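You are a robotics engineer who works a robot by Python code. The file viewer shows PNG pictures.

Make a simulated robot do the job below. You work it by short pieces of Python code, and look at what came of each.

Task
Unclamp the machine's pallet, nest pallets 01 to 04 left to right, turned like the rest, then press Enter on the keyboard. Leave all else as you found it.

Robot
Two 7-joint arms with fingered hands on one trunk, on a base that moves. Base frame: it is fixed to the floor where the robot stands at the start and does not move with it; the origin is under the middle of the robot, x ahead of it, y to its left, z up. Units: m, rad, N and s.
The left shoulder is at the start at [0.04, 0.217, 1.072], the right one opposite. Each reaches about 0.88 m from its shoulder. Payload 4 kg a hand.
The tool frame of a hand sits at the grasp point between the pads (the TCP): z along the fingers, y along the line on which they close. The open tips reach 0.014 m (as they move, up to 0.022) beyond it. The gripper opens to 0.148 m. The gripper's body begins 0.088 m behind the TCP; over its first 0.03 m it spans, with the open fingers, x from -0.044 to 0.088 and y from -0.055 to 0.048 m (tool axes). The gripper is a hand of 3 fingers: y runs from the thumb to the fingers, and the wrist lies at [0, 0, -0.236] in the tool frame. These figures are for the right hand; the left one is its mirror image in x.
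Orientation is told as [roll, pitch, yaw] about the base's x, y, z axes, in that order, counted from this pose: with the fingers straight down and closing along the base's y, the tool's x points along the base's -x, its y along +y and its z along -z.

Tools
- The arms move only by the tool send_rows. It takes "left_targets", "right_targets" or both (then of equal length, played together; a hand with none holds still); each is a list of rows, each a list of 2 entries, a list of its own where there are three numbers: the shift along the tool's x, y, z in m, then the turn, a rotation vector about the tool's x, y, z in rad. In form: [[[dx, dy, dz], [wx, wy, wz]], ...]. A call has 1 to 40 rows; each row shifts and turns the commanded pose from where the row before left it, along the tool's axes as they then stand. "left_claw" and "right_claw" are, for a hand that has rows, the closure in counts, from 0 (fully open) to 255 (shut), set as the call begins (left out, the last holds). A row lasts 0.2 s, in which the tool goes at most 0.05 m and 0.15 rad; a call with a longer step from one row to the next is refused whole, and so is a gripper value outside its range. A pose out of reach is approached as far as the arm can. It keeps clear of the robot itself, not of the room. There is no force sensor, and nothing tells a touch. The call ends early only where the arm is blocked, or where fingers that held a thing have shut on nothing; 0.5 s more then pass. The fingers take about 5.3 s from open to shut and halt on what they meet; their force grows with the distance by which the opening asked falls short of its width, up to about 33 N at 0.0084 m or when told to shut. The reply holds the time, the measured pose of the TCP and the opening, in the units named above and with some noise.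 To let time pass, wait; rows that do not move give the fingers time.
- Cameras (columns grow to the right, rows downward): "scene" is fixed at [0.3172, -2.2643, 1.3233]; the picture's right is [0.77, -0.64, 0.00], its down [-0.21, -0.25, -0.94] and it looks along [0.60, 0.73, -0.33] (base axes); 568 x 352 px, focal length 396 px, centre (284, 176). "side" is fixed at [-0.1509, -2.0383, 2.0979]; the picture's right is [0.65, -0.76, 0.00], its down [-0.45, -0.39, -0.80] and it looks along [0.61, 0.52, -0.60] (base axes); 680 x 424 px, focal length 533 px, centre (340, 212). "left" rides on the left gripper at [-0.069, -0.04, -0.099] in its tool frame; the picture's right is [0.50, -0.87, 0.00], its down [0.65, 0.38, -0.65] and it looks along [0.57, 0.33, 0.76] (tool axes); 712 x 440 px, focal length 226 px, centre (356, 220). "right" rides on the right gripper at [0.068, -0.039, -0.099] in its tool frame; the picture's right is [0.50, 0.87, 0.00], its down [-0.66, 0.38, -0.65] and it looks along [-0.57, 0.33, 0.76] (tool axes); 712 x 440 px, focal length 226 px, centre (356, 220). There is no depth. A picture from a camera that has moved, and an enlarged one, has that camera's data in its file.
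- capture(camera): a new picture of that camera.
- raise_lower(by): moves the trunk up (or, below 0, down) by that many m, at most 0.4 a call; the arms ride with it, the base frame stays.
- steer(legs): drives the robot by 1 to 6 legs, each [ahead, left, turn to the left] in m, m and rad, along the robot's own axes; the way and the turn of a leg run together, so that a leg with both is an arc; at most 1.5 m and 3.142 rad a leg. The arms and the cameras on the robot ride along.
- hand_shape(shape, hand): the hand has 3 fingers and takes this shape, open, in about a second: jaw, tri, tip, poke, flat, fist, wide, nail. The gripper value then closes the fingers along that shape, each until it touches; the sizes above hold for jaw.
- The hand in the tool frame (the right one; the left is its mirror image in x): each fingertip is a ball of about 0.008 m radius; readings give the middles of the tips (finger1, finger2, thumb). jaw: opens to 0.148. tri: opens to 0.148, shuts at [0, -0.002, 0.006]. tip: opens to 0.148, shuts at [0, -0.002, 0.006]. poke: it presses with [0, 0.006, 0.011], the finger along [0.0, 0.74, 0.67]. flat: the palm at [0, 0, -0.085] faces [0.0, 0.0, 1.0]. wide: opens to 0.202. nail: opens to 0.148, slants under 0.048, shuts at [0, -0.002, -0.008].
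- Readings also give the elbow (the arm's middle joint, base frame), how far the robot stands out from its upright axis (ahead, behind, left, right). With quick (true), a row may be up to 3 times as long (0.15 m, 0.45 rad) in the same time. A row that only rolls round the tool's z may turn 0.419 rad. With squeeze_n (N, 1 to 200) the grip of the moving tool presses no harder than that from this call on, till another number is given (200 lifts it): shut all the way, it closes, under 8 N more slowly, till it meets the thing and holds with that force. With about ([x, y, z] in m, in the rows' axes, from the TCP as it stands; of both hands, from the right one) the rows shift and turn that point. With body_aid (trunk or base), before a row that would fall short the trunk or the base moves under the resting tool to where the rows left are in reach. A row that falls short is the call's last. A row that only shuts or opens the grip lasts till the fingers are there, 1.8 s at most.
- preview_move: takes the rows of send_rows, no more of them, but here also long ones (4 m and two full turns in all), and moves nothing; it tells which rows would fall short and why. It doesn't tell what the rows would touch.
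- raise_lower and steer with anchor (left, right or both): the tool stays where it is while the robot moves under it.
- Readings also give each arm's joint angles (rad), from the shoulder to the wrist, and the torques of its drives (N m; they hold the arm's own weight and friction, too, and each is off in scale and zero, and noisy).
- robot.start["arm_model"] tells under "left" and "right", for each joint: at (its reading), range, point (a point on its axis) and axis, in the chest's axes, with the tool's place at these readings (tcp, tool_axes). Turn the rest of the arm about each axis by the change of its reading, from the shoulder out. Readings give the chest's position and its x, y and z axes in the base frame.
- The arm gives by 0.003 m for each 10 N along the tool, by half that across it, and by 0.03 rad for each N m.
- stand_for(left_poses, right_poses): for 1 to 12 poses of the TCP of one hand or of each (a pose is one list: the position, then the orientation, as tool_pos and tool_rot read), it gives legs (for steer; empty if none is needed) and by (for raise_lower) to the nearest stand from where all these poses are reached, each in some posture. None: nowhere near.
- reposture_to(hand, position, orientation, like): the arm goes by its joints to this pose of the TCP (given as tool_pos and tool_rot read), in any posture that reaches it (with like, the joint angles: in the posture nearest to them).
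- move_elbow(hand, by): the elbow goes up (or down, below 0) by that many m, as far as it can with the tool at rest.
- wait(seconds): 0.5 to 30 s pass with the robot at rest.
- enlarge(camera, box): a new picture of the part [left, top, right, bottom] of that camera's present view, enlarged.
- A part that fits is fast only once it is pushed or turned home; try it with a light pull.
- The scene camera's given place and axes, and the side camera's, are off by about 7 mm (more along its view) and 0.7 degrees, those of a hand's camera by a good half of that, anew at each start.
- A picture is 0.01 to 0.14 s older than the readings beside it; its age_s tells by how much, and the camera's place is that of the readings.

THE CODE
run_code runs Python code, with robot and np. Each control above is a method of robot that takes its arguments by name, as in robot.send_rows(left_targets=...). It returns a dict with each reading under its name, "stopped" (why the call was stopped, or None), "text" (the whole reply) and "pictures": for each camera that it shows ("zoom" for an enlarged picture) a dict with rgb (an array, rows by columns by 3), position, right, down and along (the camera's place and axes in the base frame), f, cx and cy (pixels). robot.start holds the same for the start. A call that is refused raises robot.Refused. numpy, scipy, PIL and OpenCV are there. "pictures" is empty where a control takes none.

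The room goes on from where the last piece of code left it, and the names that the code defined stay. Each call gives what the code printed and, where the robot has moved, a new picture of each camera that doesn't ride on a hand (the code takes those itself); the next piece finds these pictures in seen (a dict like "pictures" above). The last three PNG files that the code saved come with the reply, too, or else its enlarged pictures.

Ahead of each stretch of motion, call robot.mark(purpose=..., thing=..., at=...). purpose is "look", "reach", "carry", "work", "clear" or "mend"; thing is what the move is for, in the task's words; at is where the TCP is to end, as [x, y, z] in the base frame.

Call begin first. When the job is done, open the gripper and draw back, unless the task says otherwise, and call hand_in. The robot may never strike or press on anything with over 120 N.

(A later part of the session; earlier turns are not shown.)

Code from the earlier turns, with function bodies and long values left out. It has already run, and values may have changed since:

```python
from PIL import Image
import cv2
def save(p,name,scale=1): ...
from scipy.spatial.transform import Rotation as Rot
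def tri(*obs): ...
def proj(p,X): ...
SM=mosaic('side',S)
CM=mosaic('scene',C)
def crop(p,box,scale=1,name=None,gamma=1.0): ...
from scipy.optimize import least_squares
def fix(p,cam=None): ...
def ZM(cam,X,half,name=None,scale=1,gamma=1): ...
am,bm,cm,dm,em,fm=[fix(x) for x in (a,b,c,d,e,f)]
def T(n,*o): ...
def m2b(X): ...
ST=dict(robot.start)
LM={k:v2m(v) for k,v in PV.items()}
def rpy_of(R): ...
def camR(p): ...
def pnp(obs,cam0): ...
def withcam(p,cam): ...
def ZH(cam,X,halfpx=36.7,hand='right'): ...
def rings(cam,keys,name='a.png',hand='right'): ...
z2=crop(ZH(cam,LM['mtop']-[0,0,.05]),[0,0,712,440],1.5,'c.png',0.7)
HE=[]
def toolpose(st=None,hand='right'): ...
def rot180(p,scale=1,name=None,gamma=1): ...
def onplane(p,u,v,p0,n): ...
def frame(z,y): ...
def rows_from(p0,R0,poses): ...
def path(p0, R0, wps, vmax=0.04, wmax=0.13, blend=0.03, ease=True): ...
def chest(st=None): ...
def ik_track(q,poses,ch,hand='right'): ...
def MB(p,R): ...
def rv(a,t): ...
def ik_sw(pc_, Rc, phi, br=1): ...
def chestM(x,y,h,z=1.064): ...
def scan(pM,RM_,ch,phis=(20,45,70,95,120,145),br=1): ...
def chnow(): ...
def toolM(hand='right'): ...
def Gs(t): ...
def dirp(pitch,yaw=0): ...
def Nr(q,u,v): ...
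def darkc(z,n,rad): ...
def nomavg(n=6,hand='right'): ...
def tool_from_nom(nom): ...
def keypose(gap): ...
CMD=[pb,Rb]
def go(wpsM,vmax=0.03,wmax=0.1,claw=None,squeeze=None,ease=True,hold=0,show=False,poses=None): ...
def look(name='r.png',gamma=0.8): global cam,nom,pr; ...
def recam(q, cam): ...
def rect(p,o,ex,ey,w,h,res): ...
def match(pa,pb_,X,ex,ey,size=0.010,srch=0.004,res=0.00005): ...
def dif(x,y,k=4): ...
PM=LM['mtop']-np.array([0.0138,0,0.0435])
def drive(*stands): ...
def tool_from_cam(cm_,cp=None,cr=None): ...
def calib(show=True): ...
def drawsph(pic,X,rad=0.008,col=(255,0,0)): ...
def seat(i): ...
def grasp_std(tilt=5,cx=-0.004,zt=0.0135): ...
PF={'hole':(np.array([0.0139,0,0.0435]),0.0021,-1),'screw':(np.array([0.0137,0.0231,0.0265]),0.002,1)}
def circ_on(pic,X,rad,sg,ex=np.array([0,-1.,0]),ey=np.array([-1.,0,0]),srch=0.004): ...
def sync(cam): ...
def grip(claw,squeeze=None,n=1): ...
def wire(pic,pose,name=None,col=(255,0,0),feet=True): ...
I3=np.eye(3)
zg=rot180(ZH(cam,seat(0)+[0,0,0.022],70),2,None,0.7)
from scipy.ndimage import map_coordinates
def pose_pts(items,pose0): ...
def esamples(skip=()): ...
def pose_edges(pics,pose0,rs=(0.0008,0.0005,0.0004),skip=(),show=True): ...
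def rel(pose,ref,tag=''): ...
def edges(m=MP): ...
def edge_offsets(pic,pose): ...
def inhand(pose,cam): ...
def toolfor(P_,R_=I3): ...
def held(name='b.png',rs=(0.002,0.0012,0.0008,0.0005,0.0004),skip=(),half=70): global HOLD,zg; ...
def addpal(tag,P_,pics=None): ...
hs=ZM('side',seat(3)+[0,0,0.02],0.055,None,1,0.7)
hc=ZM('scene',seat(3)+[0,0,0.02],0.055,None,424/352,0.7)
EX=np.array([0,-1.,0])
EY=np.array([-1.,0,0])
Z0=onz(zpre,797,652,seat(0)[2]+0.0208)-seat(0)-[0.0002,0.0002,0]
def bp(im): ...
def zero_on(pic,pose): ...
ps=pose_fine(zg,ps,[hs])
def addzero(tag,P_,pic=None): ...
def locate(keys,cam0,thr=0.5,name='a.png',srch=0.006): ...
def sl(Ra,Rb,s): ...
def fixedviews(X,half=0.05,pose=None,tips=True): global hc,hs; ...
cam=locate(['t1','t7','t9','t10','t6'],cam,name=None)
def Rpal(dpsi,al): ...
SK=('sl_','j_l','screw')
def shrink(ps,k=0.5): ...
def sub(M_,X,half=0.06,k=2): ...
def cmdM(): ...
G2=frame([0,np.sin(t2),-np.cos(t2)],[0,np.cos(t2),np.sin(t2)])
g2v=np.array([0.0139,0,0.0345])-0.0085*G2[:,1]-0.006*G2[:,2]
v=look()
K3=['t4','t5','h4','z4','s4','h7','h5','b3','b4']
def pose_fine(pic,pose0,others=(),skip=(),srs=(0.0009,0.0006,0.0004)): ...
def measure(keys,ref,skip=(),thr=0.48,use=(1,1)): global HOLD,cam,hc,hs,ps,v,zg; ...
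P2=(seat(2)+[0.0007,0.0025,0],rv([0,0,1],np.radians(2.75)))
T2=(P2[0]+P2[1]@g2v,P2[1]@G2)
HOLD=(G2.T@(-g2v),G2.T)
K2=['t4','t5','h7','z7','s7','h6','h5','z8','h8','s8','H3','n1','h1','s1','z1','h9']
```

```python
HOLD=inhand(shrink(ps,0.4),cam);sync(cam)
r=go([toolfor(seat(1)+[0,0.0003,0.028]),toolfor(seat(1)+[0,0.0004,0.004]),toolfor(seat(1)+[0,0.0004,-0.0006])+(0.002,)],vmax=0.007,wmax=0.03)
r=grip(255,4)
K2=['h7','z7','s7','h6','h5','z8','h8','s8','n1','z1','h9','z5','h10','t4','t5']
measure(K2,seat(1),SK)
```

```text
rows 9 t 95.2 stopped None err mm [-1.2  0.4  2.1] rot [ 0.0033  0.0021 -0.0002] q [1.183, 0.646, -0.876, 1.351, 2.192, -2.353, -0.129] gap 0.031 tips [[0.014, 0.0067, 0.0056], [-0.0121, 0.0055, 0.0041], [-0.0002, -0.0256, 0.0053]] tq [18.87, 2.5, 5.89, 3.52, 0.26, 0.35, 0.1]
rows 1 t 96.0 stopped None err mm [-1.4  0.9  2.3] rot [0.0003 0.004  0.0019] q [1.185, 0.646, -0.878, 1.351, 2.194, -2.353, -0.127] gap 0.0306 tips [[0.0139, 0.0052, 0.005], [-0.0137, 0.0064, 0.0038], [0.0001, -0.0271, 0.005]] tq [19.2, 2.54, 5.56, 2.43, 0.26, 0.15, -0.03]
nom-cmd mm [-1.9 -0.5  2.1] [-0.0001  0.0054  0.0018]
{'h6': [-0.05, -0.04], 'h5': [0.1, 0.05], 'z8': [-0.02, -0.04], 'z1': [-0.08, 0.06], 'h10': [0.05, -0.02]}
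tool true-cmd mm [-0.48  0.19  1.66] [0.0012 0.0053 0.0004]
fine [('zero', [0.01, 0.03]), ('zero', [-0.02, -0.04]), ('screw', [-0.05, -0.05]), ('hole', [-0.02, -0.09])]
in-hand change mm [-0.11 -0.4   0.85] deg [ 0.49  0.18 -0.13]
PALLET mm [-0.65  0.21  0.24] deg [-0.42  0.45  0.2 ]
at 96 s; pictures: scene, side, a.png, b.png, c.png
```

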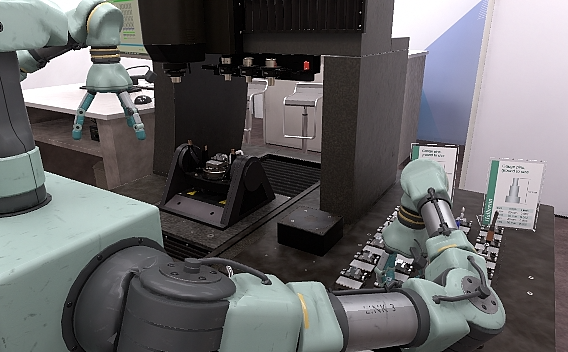

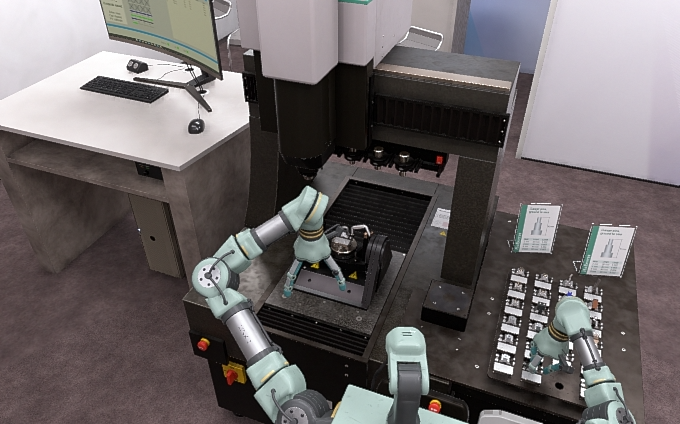

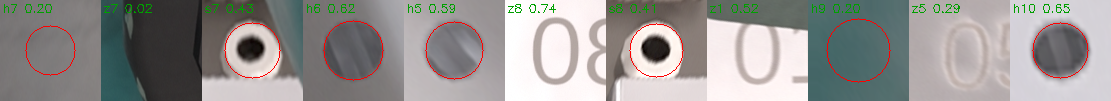

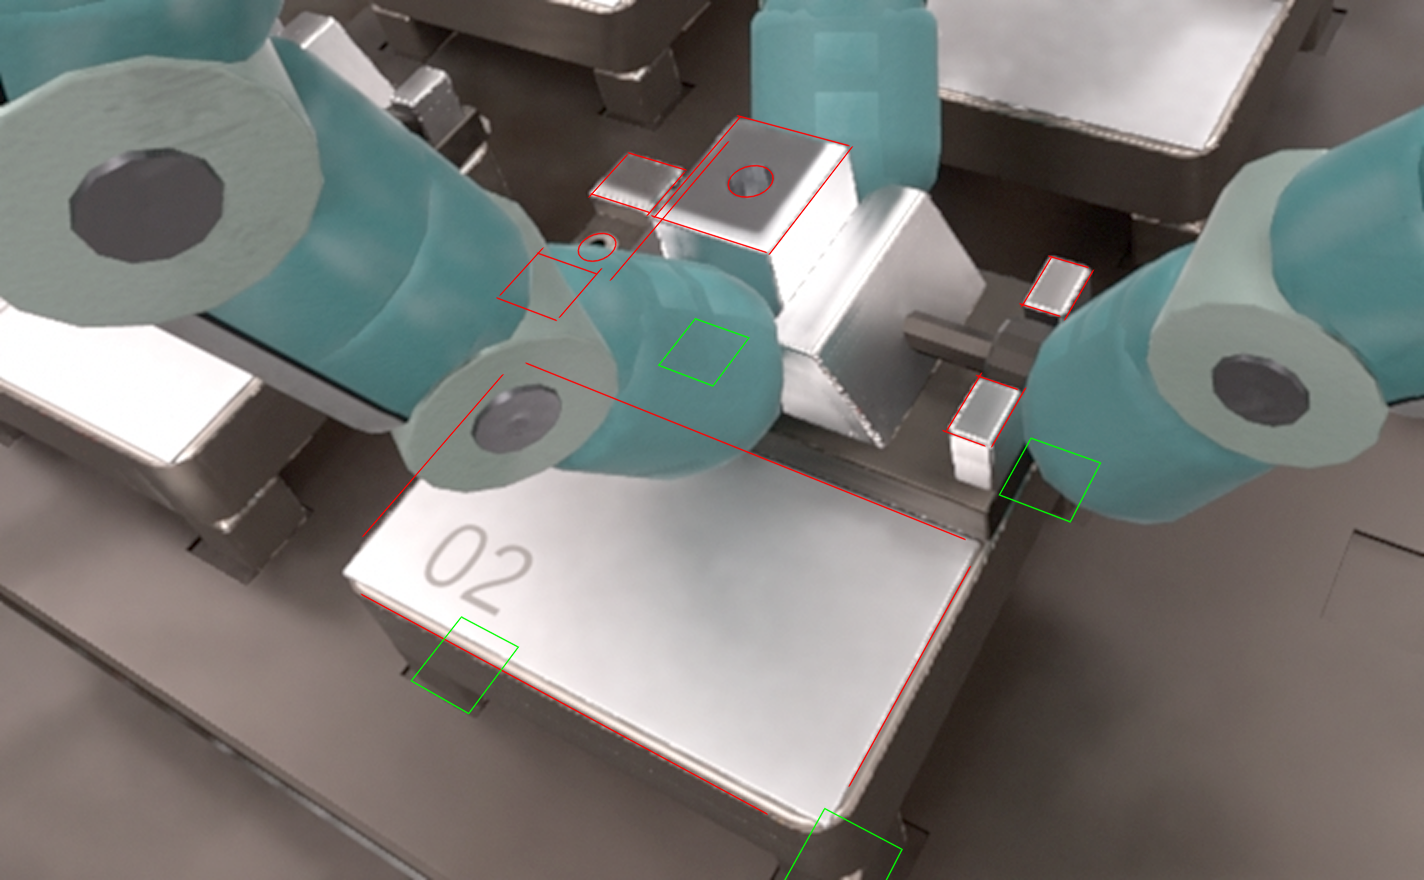

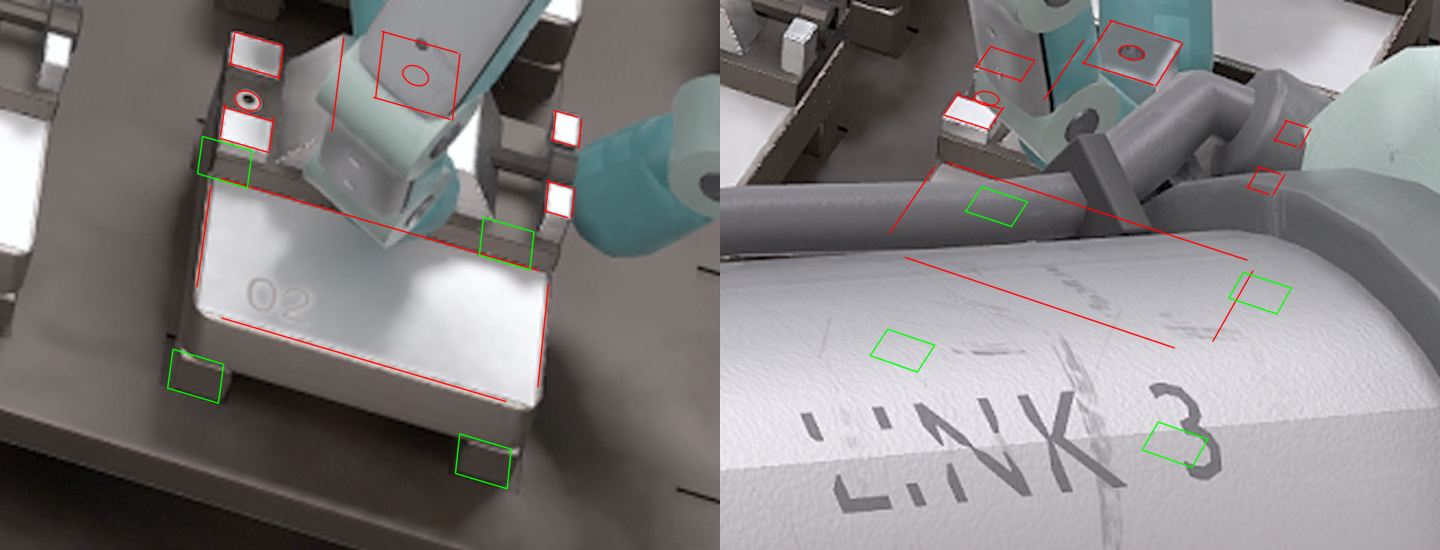

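```python
pc_,Rc_=cmdM()
robot.mark(purpose='clear',thing='pallet 02',at=m2b(pc_+[0,0,0.04]).tolist())
r=grip(177,4)
measure(K2,seat(1),SK);P02=ps
gm,hm=fix(crop(SM,[1400,0,2900,1200],0.8)),fix(crop(CM,[750,0,1950,700],1.1))
for nm,u,w in [('carriage',(634,721),(718,359)),('head bot BR',(485,730),(526,403)),('head cham FR',(440,738),(400,293)),('head bot FR',(420,806),(415,415)),('fork1',(629,772),(713,459)),('fork0',(602,768),(682,456)),('fork2',(727,794),(830,465)),('hook',(425,812),(428,486)),('carr screw',(665,605),(765,213))]: T(nm,(gm,*u),(hm,*w))
print(onplane(gm,388,405,np.array([0,0.632,0]),np.array([0,1.,0])),onplane(gm,147,362,np.array([0,0.76,0]),np.array([0,1.,0])),onplane(gm,40,228,np.array([0.28,0,0]),np.array([1.,0,0])))
p,R=tool_from_cam(cam);print('tips in pallet',(p+np.array(ST['right_fingertips'])@R.T-seat(1))*1000)
```

```text
rows 1 t 97.3 stopped None err mm [-0.8  1.5  0.9] rot [0.0023 0.006  0.0008] q [1.182, 0.644, -0.876, 1.349, 2.19, -2.351, -0.131] gap 0.047 tips [[0.0262, 0.0144, 0.0061], [-0.0276, 0.0147, 0.0061], [0.0001, -0.0307, 0.0048]] tq [18.46, 3.08, 5.33, 2.62, 0.16, 0.06, 0.08]
nom-cmd mm [-2.6  1.3  1.1] [0.0031 0.0046 0.0016]
{'h6': [-0.03, -0.01], 'h5': [0.01, 0.02], 'z8': [0.0, 0.01], 'h10': [0.01, -0.02]}
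tool true-cmd mm [-0.46  0.31  0.53] [0.0036 0.005  0.0014]
fine [('screw', [0.03, -0.04]), ('zero', [0.01, 0.02]), ('screw', [-0.07, -0.02]), ('hole', [-0.01, -0.05])]
in-hand change mm [ 0.09  0.01 -1.14] deg [0.37 0.04 0.1 ]
PALLET mm [-0.71  0.1   0.25] deg [-0.65  0.49  0.17]
carriage [0.3002 0.54   1.2497] [1.9 1.9]
head bot BR [0.2797 0.6402 1.2298] [1.9 1.9]
head cham FR [0.1857 0.6286 1.2813] [2.4 2.4]
head bot FR [0.1986 0.645  1.2241] [7.5 7.5]
fork1 [0.3042 0.546  1.205 ] [1. 1.]
fork0 [0.3023 0.5641 1.2055] [0.5 0.5]
fork2 [0.3032 0.4765 1.2049] [0. 0.]
hook [0.2275 0.6607 1.1929] [0. 0.]
carr screw [0.3377 0.5355 1.3153] [0.2 0.2]
[0.1267 0.632  1.5231] [0.0902 0.76   1.5428] [0.28   0.9379 1.5309]
tips in pallet [[-12.6529   6.6721  35.2372]
 [ 41.1158   7.7067  33.6947]
 [ 13.8553 -37.6207  28.0004]]
at 97 s; pictures: scene, side, a.png, b.png, c.png
```

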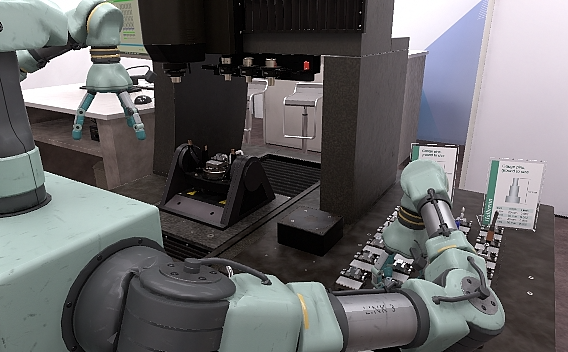

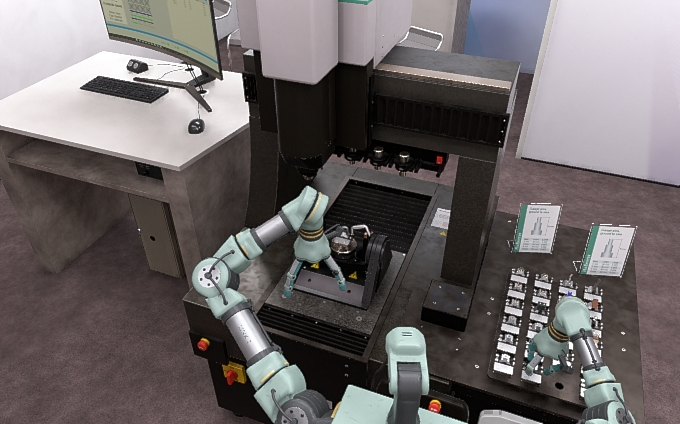

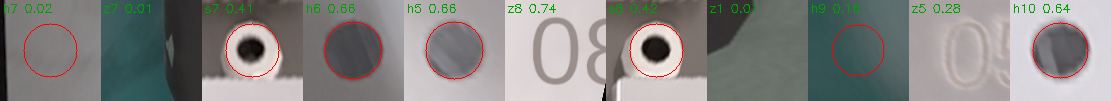

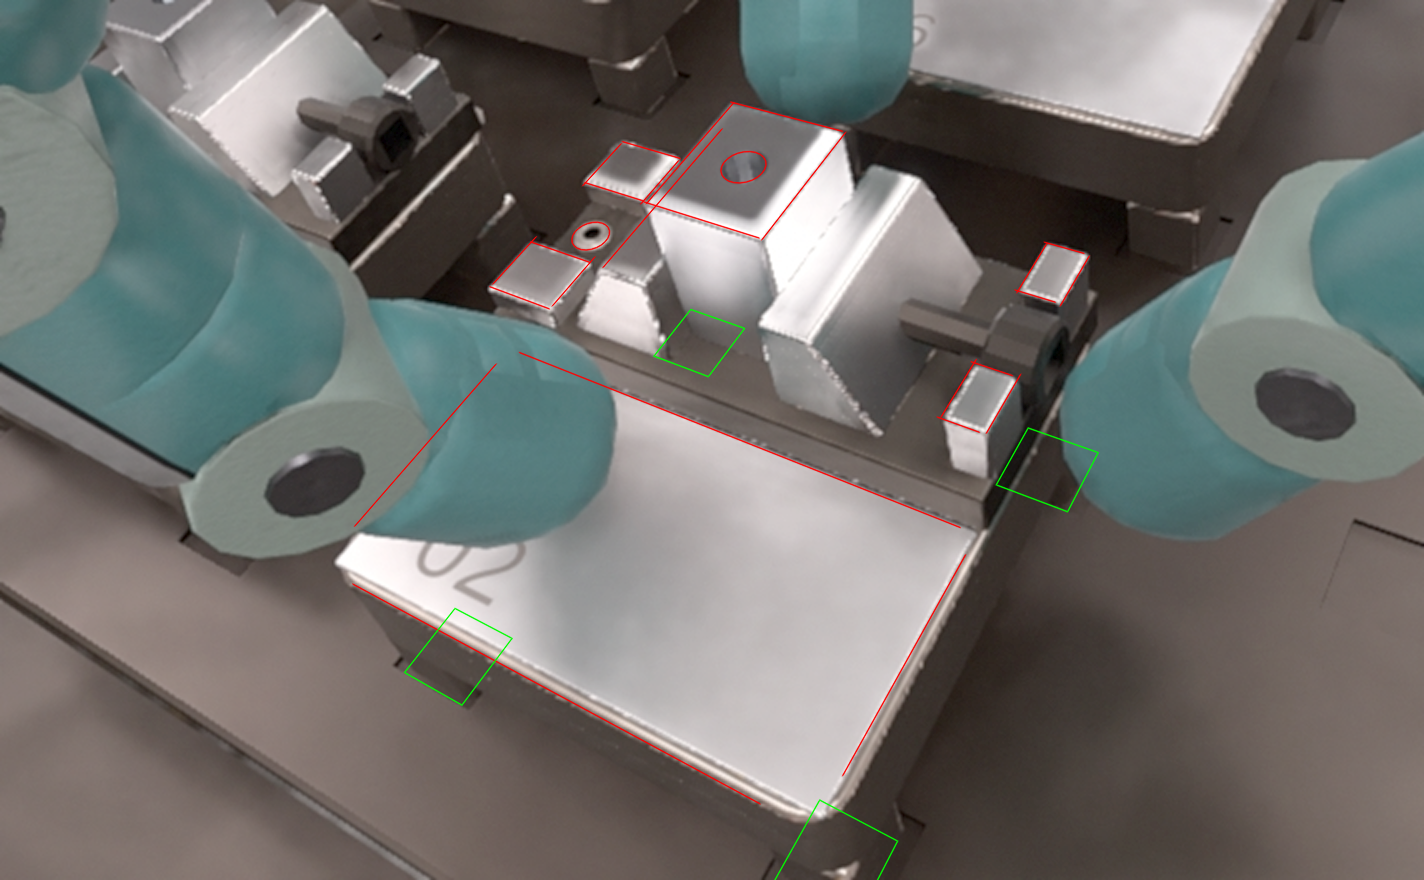

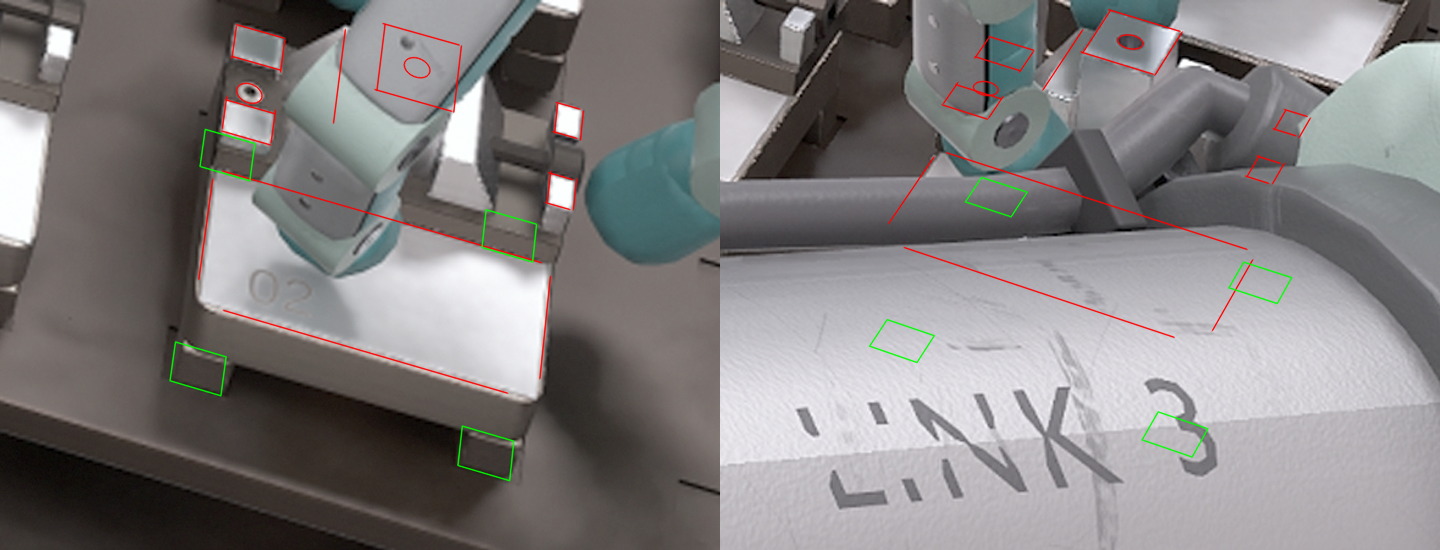

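```python
ms=ZM('side',PM+[0.01,-0.035,0.03],0.065,'a.png',2,0.45);mc=ZM('scene',PM+[0.0,-0.01,0.035],0.075,'b.png',2.4,0.45)
mh=rot180(z2,1.3,'c.png',0.7)
```

```text
at 97 s; pictures: a.png, b.png, c.png
```

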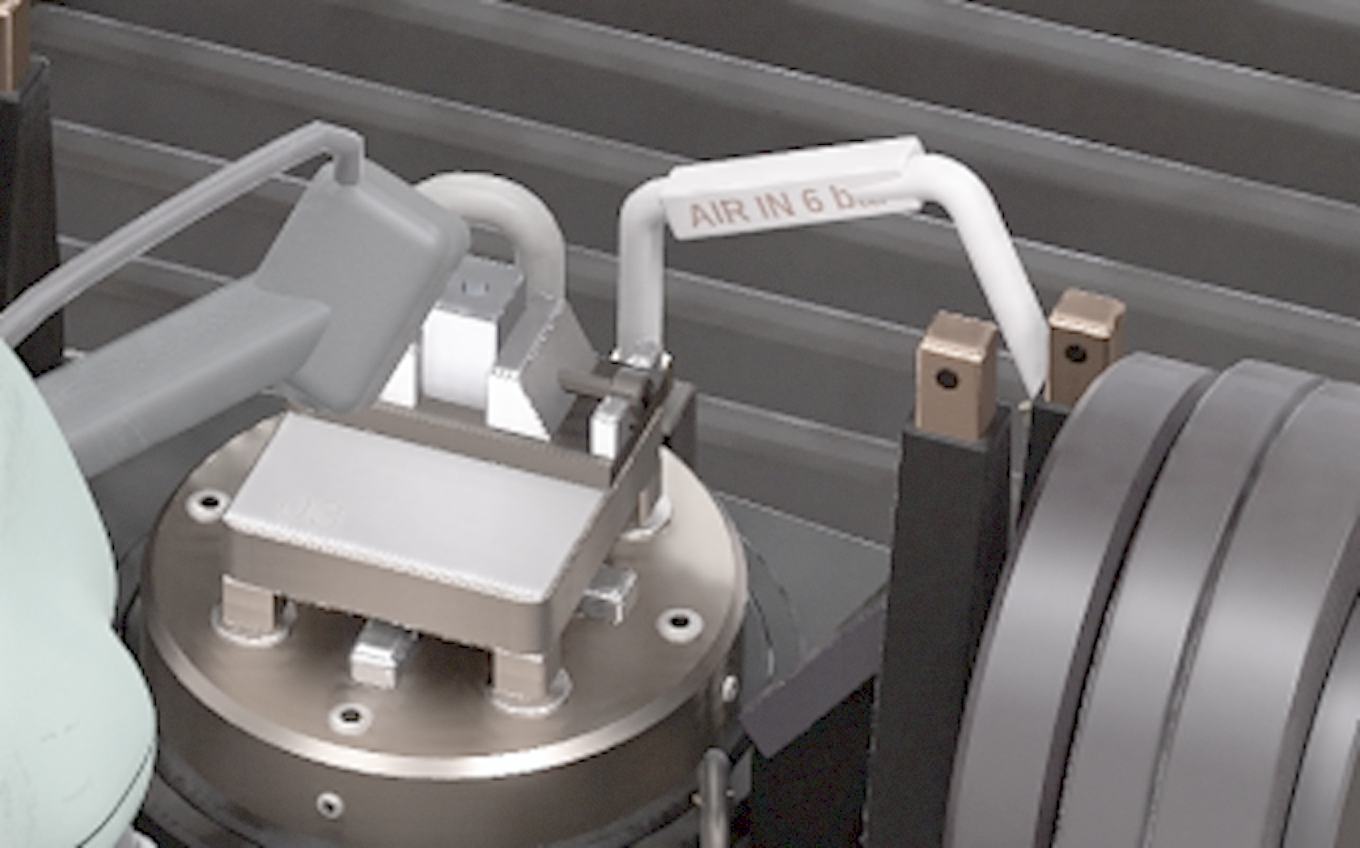

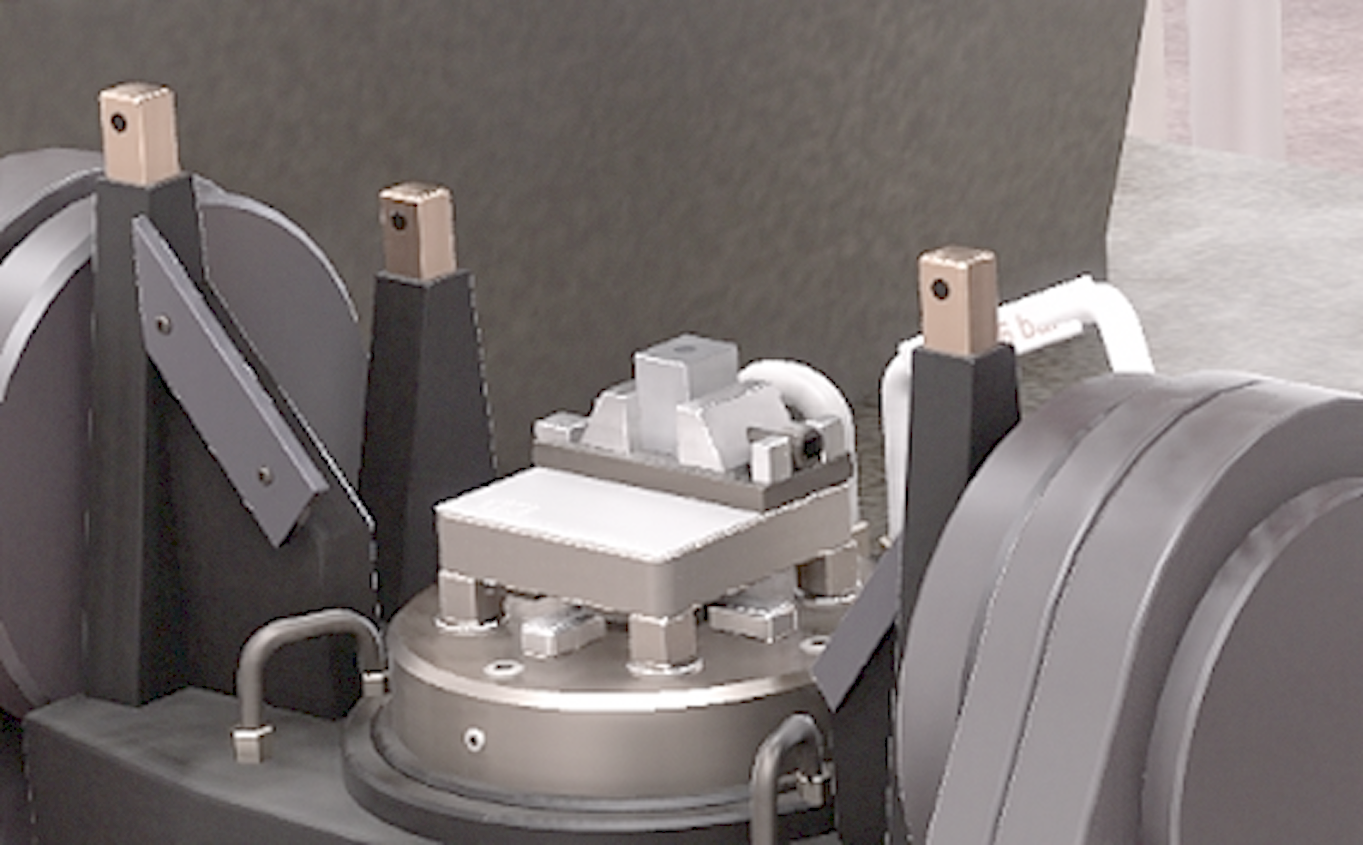

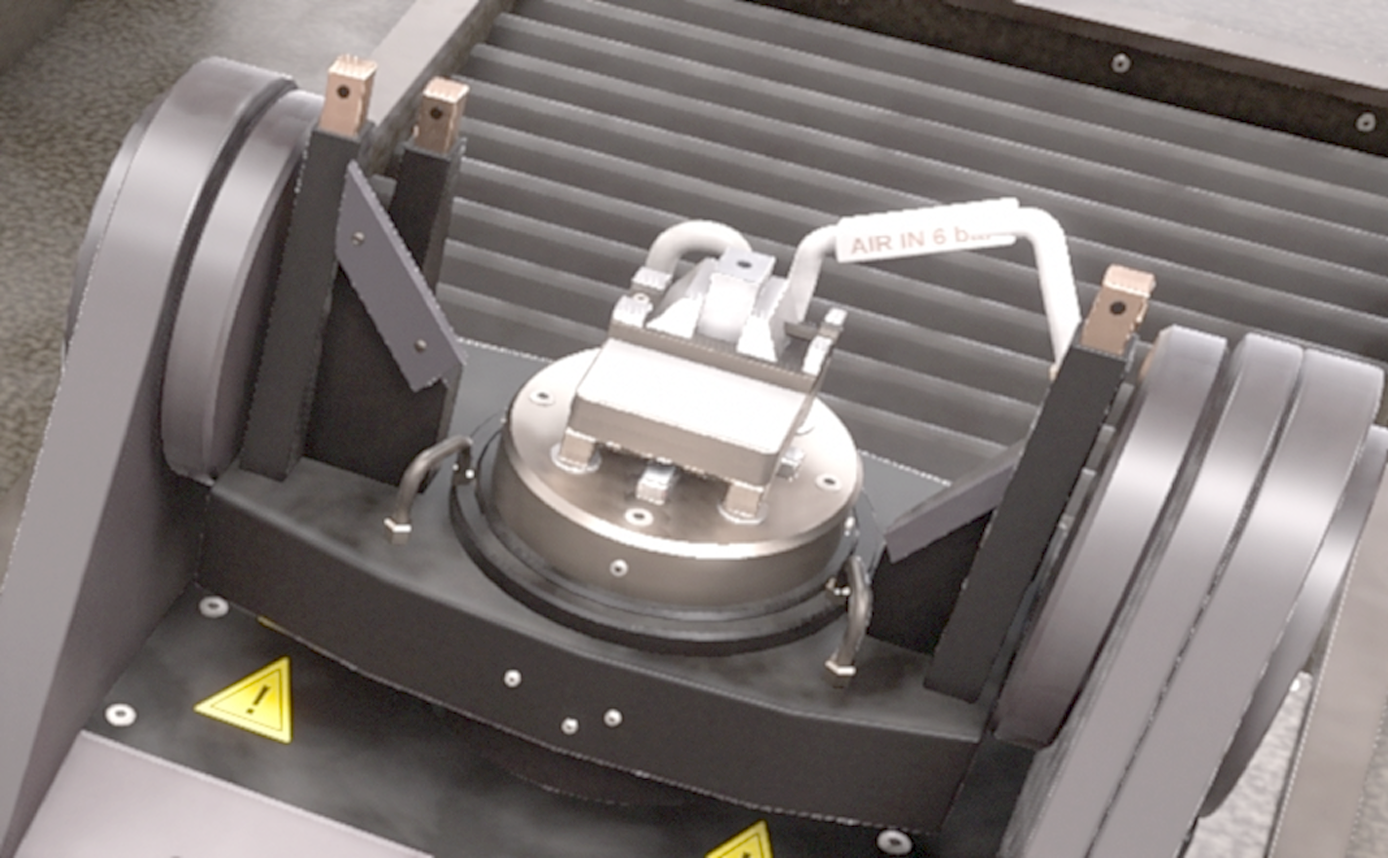

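```python
ML={}
def TR(n,*o):
    X,e_=tri(*o);print(n,((X-PM)*1000).round(1),(e_*1000).round(1));ML[n]=X
TR('hole',(ms,474,288),(mc,686,348),(mh,744,264))
TR('FRdot',(ms,946,378),(mc,941,288),(mh,1118,308));TR('FRtop',(ms,960,329),(mc,959,254),(mh,1129,276))
TR('FLdot',(mc,119,122),(mh,343,92));TR('BLdot',(mc,399,221),(mh,436,113))
TR('FRblack BR',(ms,1011,406),(mc,1015,347));TR('FRblack FL',(ms,902,433),(mc,914,349),(mh,1072,345))
TR('cF',(ms,349,717),(mc,503,667),(mh,639,517));TR('cR',(ms,680,623),(mh,829,482));TR('cL',(ms,209,503),(mh,542,396));TR('cS',(ms,329,805),(mc,474,740),(mh,618,568))
TR('loop',(ms,480,185),(mc,780,373),(mh,702,233));TR('hoseL',(ms,648,200),(mc,900,365),(mh,818,242));TR('hoseR',(ms,917,138),(mc,1088,277),(mh,1016,199))
TR('diagR',(ms,741,714),(mc,814,671),(mh,885,533));TR('w1',(mh,512,678),(dm,672,632));TR('dl1',(mc,164,324),(mh,358,237));TR('dl2',(mc,265,474),(mh,420,346))
TR('trunR',(ms,1140,354),(mc,1112,374),(mh,1178,328))
print('BR post',(onplane(ms,1090,303,np.array([0.3024,0,0]),np.array([1.,0,0]))-PM)*1000)
PMf=pose_pts([(ms,dict(hole=(474,288),jR=(607,488),srF=(611,409),cR=(543,596),cL=(227,517))),(mc,dict(hole=(686,348),jR=(763,513),jL=(535,467),cR=(661,558),cL=(438,510))),(mh,dict(hole=(744,264),screw=(639,299),jL=(611,338),jR=(812,389)))],(PM,I3));rel(PMf,PM)
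```

```text
hole [13.9  0.4 43.4] [0.2 0.1 0.1]
FRdot [-18.9 -87.1  76.6] [0.1 0.1 0.1]
FRtop [-12.8 -86.7  81.2] [0.2 0.2 0.2]
FLdot [-18.7 103.8  78.4] [0.1 0.1]
BLdot [41.5 94.8 46.3] [0. 0.]
FRblack BR [ -7.6 -93.6  64.4] [0.2 0.2]
FRblack FL [-19.7 -81.   65.1] [0.4 0.2 0.1]
cF [-39.    0.2  -1.2] [0.1 0.  0.1]
cR [  0.9 -38.9  -1.8] [0. 0.]
cL [ 1.3 39.8 -2.1] [0. 0.]
cS [-47.3   0.3 -12.3] [0.1 0.1 0. ]
loop [60.6 18.8 23.1] [1.4 0.6 1.1]
hoseL [ 59.4 -11.   29.8] [0.4 0.3 0.6]
hoseR [ 61.7 -54.4  53.3] [0.2 0.2 0.1]
diagR [-22.3 -57.4   3.9] [0.3 0.4 0.2]
w1 [-63.9  16.4 -43.6] [0.1 0.1]
dl1 [-23.5  91.8  43.6] [0.2 0.2]
dl2 [-23.8  69.6  18.5] [0.1 0.1]
trunR [  12.9 -102.7   58.1] [5.1 4.5 0.8]
BR post [ 46.0779 -88.6602  42.3247]
pts res [-0. -1.  0.  1.  1. -3. -0.  1. -0.  2. -1.  1.  1. -1.  1. -1. -0. -2.  1. -1. -0.  1.  1. -0. -3. -0. -4.  5.]
 mm [ 0.82  0.24 -0.46] deg [-0.05 -0.91  0.7 ]
at 97 s; pictures: none, as the robot has not moved
```

```python
PM3=(PM+[0.0005,0.0003,-0.0002],rv([0,0,1],np.radians(0.3)))
tf,ts=np.radians(10),np.radians(12)
G3=frame([np.tan(tf),np.tan(ts),-1],rv([0,0,1],np.radians(5))@[0,1,0])
g3v=np.array([0.0139,0,0.0368])-0.0085*G3[:,1]-0.006*G3[:,2]
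print('thumb tip',(g3v+G3@[0,-0.0265,0.006])*1000,'knuckle',(g3v+G3@[0,-0.059,-0.047])*1000,'f',(g3v+G3@[0.0135,0.008,0.006])*1000,(g3v+G3@[-0.0135,0.008,0.006])*1000)
T3=(PM3[0]+PM3[1]@g3v,PM3[1]@G3);print('wrist',T3[0]-0.236*T3[1][:,2])
chA=(np.array([-0.415,0.76,chnow()[0][2]]),I3);scan(T3[0]+[0,0,0.042],T3[1],chA,(45,60,75,95,120),-1)
chA=(np.array([-0.43,0.76,chnow()[0][2]]),rv([0,0,1],np.radians(15)));scan(T3[0]+[0,0,0.042],T3[1],chA,(45,60,75,95,120),-1)
vv=recam(v,cam);save(vv,'r.png');print(proj(vv,[p+R@[0.0105,-0.059,-0.047]]))
```

```text
thumb tip [ 18.1534 -34.1264  30.2962] knuckle [ 13.0949 -76.6741  75.3445] f [ 0.7587 -1.6425 34.1337] [27.1628  0.6675 39.2805]
wrist [0.2309 0.5402 1.1508]
   45 ('0.57', [1.55, 0.22, -0.76, 0.73, 1.88, -2.3, -0.47], [-0.02, 0.48, 1.08], '0.623')
   60 ('0.67', [1.61, 0.27, -1.03, 0.73, 2.03, -2.14, -0.52], [-0.02, 0.47, 1.1], '0.623')
   75 ('0.68', [1.69, 0.31, -1.3, 0.73, 2.19, -1.98, -0.59], [-0.03, 0.46, 1.12], '0.623')
   95 ('0.45', [1.8, 0.32, -1.66, 0.73, 2.41, -1.79, -0.71], [-0.03, 0.46, 1.15], '0.623')
   120 ('0.12', [1.94, 0.27, -2.12, 0.73, 2.74, -1.58, -0.88], [-0.04, 0.47, 1.18], '0.623')
   45 ('0.45', [1.46, 0.64, -0.79, 1.08, 2.11, -2.41, -0.2], [0.01, 0.44, 1.05], '0.584')
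   60 ('0.69', [1.59, 0.71, -1.1, 1.08, 2.17, -2.16, -0.32], [0.0, 0.42, 1.08], '0.584')
   75 ('0.60', [1.74, 0.75, -1.44, 1.08, 2.26, -1.93, -0.44], [-0.01, 0.41, 1.12], '0.584')
   95 ('0.43', [1.95, 0.73, -1.89, 1.08, 2.43, -1.66, -0.61], [-0.02, 0.41, 1.16], '0.584')
   120 ('0.14', [2.15, 0.63, -2.41, 1.08, 2.72, -1.39, -0.85], [-0.03, 0.44, 1.22], '0.584')
[[810.9774 320.6505]]
at 97 s; pictures: r.png
```

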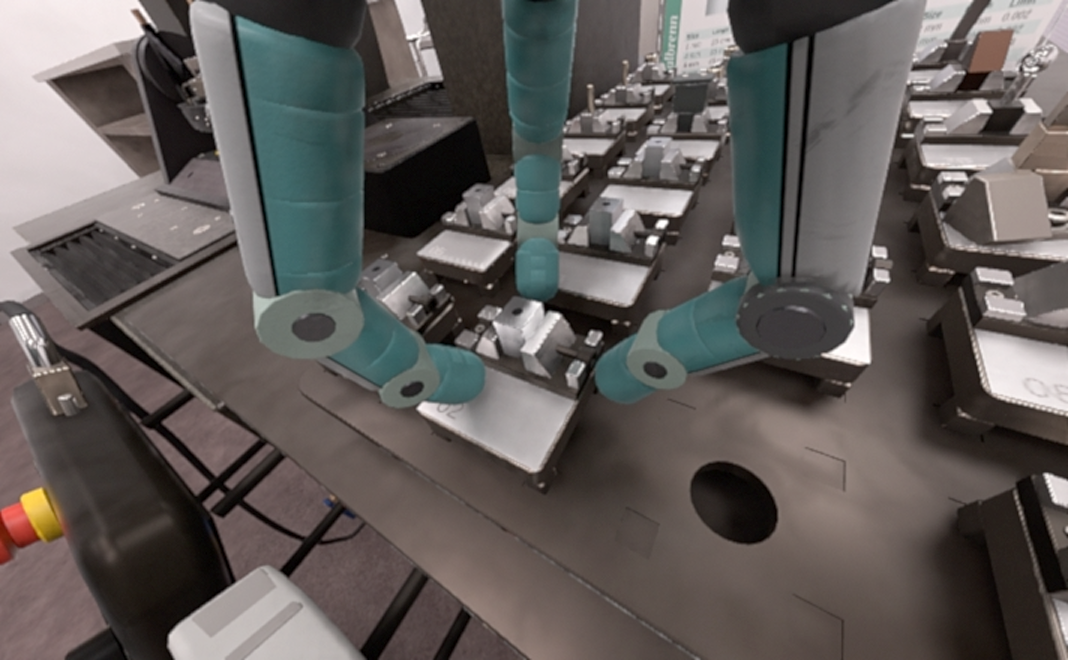

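```python
sync(cam);pc_,Rc_=cmdM()
robot.mark(purpose='clear',thing='pallet 02',at=m2b([-0.06,-0.105,0.965]).tolist())
Rcar=rv([0,0,1],np.radians(-12))@T3[1]
r=go([(pc_-0.016*Rc_[:,2],Rc_,0.007),(pc_+[-0.004,-0.006,0.045],Rc_,0.018),(np.array([-0.06,-0.105,0.965]),Rcar)],vmax=0.028)
f2s=ZM('side',seat(1)+[0,0,0.02],0.05,None,2,0.7)
robot.mark(purpose='reach',thing="pallet 03 in the machine",at=m2b(T3[0]).tolist())
r=drive((-0.55,0.58,4),(-0.43,0.76,12))
v=look()
```

```text
rows 11 t 99.8 stopped None err mm [-2.4 -0.3 -1.7] rot [-0.0047 -0.0059  0.0021] q [1.445, 0.944, -0.949, 1.901, 2.429, -2.3, 0.297] gap 0.0466 tips [[0.027, 0.015, 0.0062], [-0.0276, 0.0147, 0.0061], [0.0001, -0.0307, 0.0048]] tq [14.84, 1.38, 5.52, -0.2, 0.07, 0.17, 0.01]
t: 104.4
left_tool_pos: [0.3998, -0.6798, 1.114]
left_tool_rot: [0.0, 0.003, 0.547]
left_finger_gap: 0.1479
left_shape: jaw
left_fingertips: [[-0.0703, 0.0406, 0.0062], [0.0715, 0.0408, 0.0055], [-0.0001, -0.0823, 0.0063]]
left_joint angles: [2.358, 0.991, -1.751, 1.717, -2.126, 2.602, -1.843]
left_joint torques: [10.82, -6.51, 7.92, -2.74, 0.05, -0.13, 0.12]
left_elbow: [0.1465, -0.6464, 1.2287]
right_tool_pos: [0.8026, -1.168, 0.9711]
right_tool_rot: [0.189, -0.195, 0.431]
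right_finger_gap: 0.0466
right_shape: jaw
right_fingertips: [[0.027, 0.015, 0.0062], [-0.0276, 0.0147, 0.0061], [0.0001, -0.0307, 0.0048]]
right_joint angles: [1.445, 0.944, -0.951, 1.899, 2.431, -2.3, 0.295]
right_joint torques: [13.74, 1.1, 5.38, -0.21, -0.08, 0.03, -0.02]
right_elbow: [0.7314, -1.4646, 1.0606]
trunk travel left (down, up): [-0.242, 0.263]
robot x, y, heading: [0.2363, -1.1883, 0.546]
stands out: [0.548, 0.276, 0.578, 0.578]
chest position: [0.2419, -1.1831, 1.0729]
chest axes: [[0.8533, 0.5214, -0.0035], [-0.5214, 0.8533, 0.0003], [0.0032, 0.0016, 1.0]]
base M [-0.4364  0.7659  0.794 ] tool-cmd [2.8569 3.0851 0.5223] [ 0.0004 -0.0036  0.0087]
nom-cmd mm [ 4.   1.2 -0.1] [-0.0022 -0.003   0.0083]
at 104 s; pictures: scene, side, r.png
```

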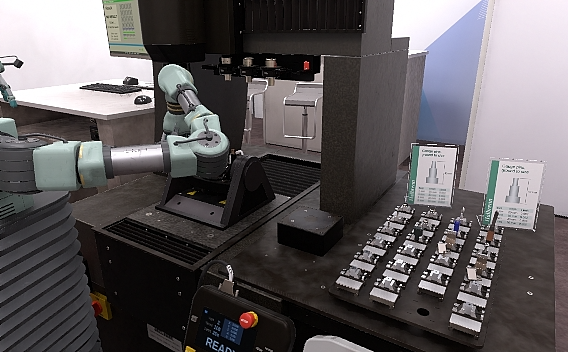

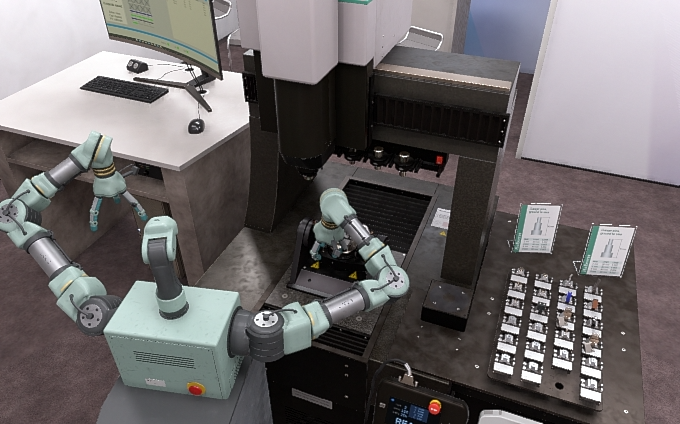

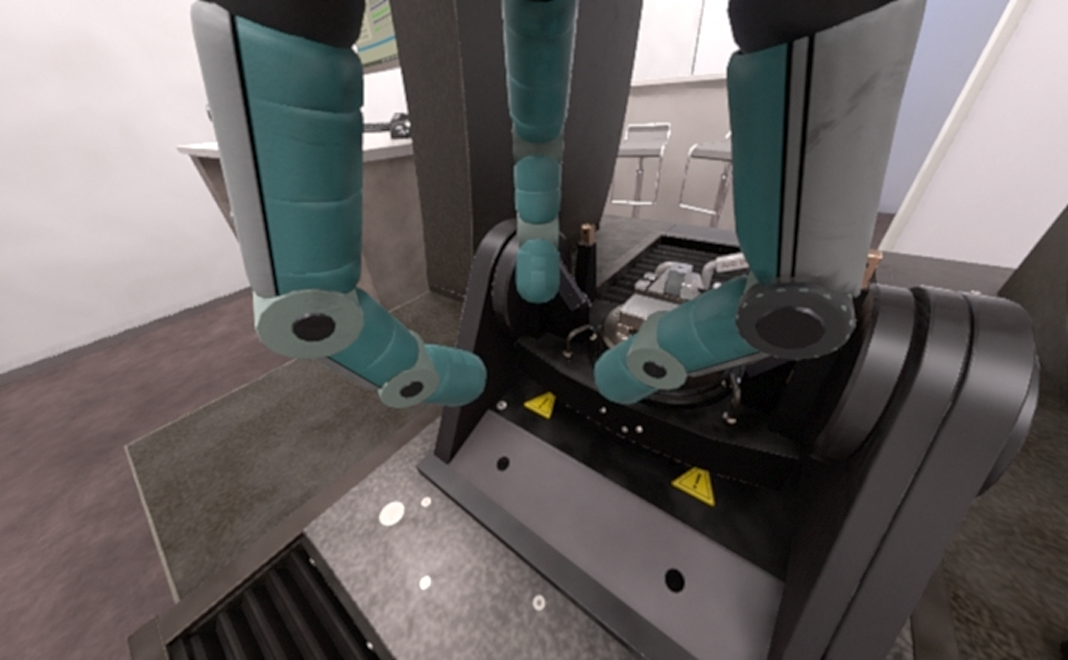

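```python
def check_nest(i):
    A1=ZM('side',seat(i)+[0,0,0.02],0.05,None,2,0.7);A2=ZM('scene',seat(i)+[0,0,0.02],0.05,None,2.4,0.7);out={}
    for q,nm in ((A1,'side'),(A2,'scene')):
        H_,sh,_,_=circ_on(q,seat(i)+PF['hole'][0],0.0021,-1,srch=0.003);Y,sz=zero_on(q,(seat(i),I3))
        d0=(PF['hole'][0]-Z0)[:2];d1=(H_-Y)[:2];yaw=np.arctan2(d0[0]*d1[1]-d0[1]*d1[0],d0@d1);c_=H_-rv([0,0,1],yaw)@PF['hole'][0]-seat(i)
        print('nest',i+1,nm,(c_[:2]*1000).round(2),'yaw',round(np.degrees(yaw),2),round(sh,2),round(sz,2))
    return A1,A2
for i in (0,1,3):
    A1,A2=check_nest(i)
    if i==1: addpal('2',seat(1),(A1,A2));addzero('2',seat(1),A1)
camp=cam
cam,e_=pnp([(LM['g1'],Nr(v,391,513)),(LM['h1'],Nr(v,503,463)),(LM['h2'],Nr(v,674,580)),(ML['w1'],Nr(v,603,410)),(LM['mc'],Nr(v,126,445)),(ML['BLdot'],Nr(v,586,234)),(ML['hole'],Nr(v,680,267)),(LM['d1'],Nr(v,178,145))],cam);print(e_.round(0).tolist(),(cam[0]-camp[0])*1000)
sync(cam);HE.pop()
wp3=[(T3[0]+[-0.06,0.008,0.04],T3[1]),(T3[0]+[-0.004,0.003,0.032],T3[1],0.012)]
pp=path(CMD[0],CMD[1],[MB(w[0],w[1])+tuple(w[2:]) for w in wp3+[T3,(T3[0]+[0,0,0.045],T3[1])]],0.02,0.1)
print(robot.preview_move(right_targets=rows_from(CMD[0],CMD[1],pp))['text'])
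p,R=tool_from_cam(cam);W=p-0.236*R[:,2]
for cn,nm,k in (('scene','a.png',2.4),('side','b.png',2)):
    q=ZM(cn,W+[0.05,0,0],0.13,None,k,0.6);drawsph(q,W,0.05);drawsph(q,T3[0]-0.236*T3[1][:,2]+[0,0,0.042],0.05,(255,255,0));save(q,nm)
```

```text
nest 1 side [ 0.4 -0.4] yaw 0.76 0.64 0.95
nest 1 scene [-0.    0.12] yaw 1.44 0.47 0.92
nest 2 side [-0.12  0.27] yaw 0.52 0.63 0.96
nest 2 scene [-0.27  0.41] yaw 0.65 0.64 0.96
2 hole [-0.33  0.48  0.14] [0.09 0.09] 0.64 0.62
2 screw [-0.26  0.29 -0.18] [0.02 0.02] 0.52 0.44
2 [-0.5  0.2  0. ] 0.96
nest 4 side [-0.15  0.03] yaw 0.22 0.65 0.96
nest 4 scene [-0.2  -0.03] yaw 0.24 0.67 0.97
[[-7.0, 1.0], [0.0, -1.0], [2.0, 0.0], [0.0, -7.0], [1.0, -1.0], [3.0, 22.0], [-14.0, 0.0], [-530.0, -0.0]] [8.3963 6.5011 4.9839]
every row is in reach
right fingertips at the last pose, as now bent (base frame): [[0.926, -1.129, 0.967], [0.975, -1.107, 0.979], [0.971, -1.159, 0.965]]
at 104 s; pictures: scene, side, a.png, b.png
```

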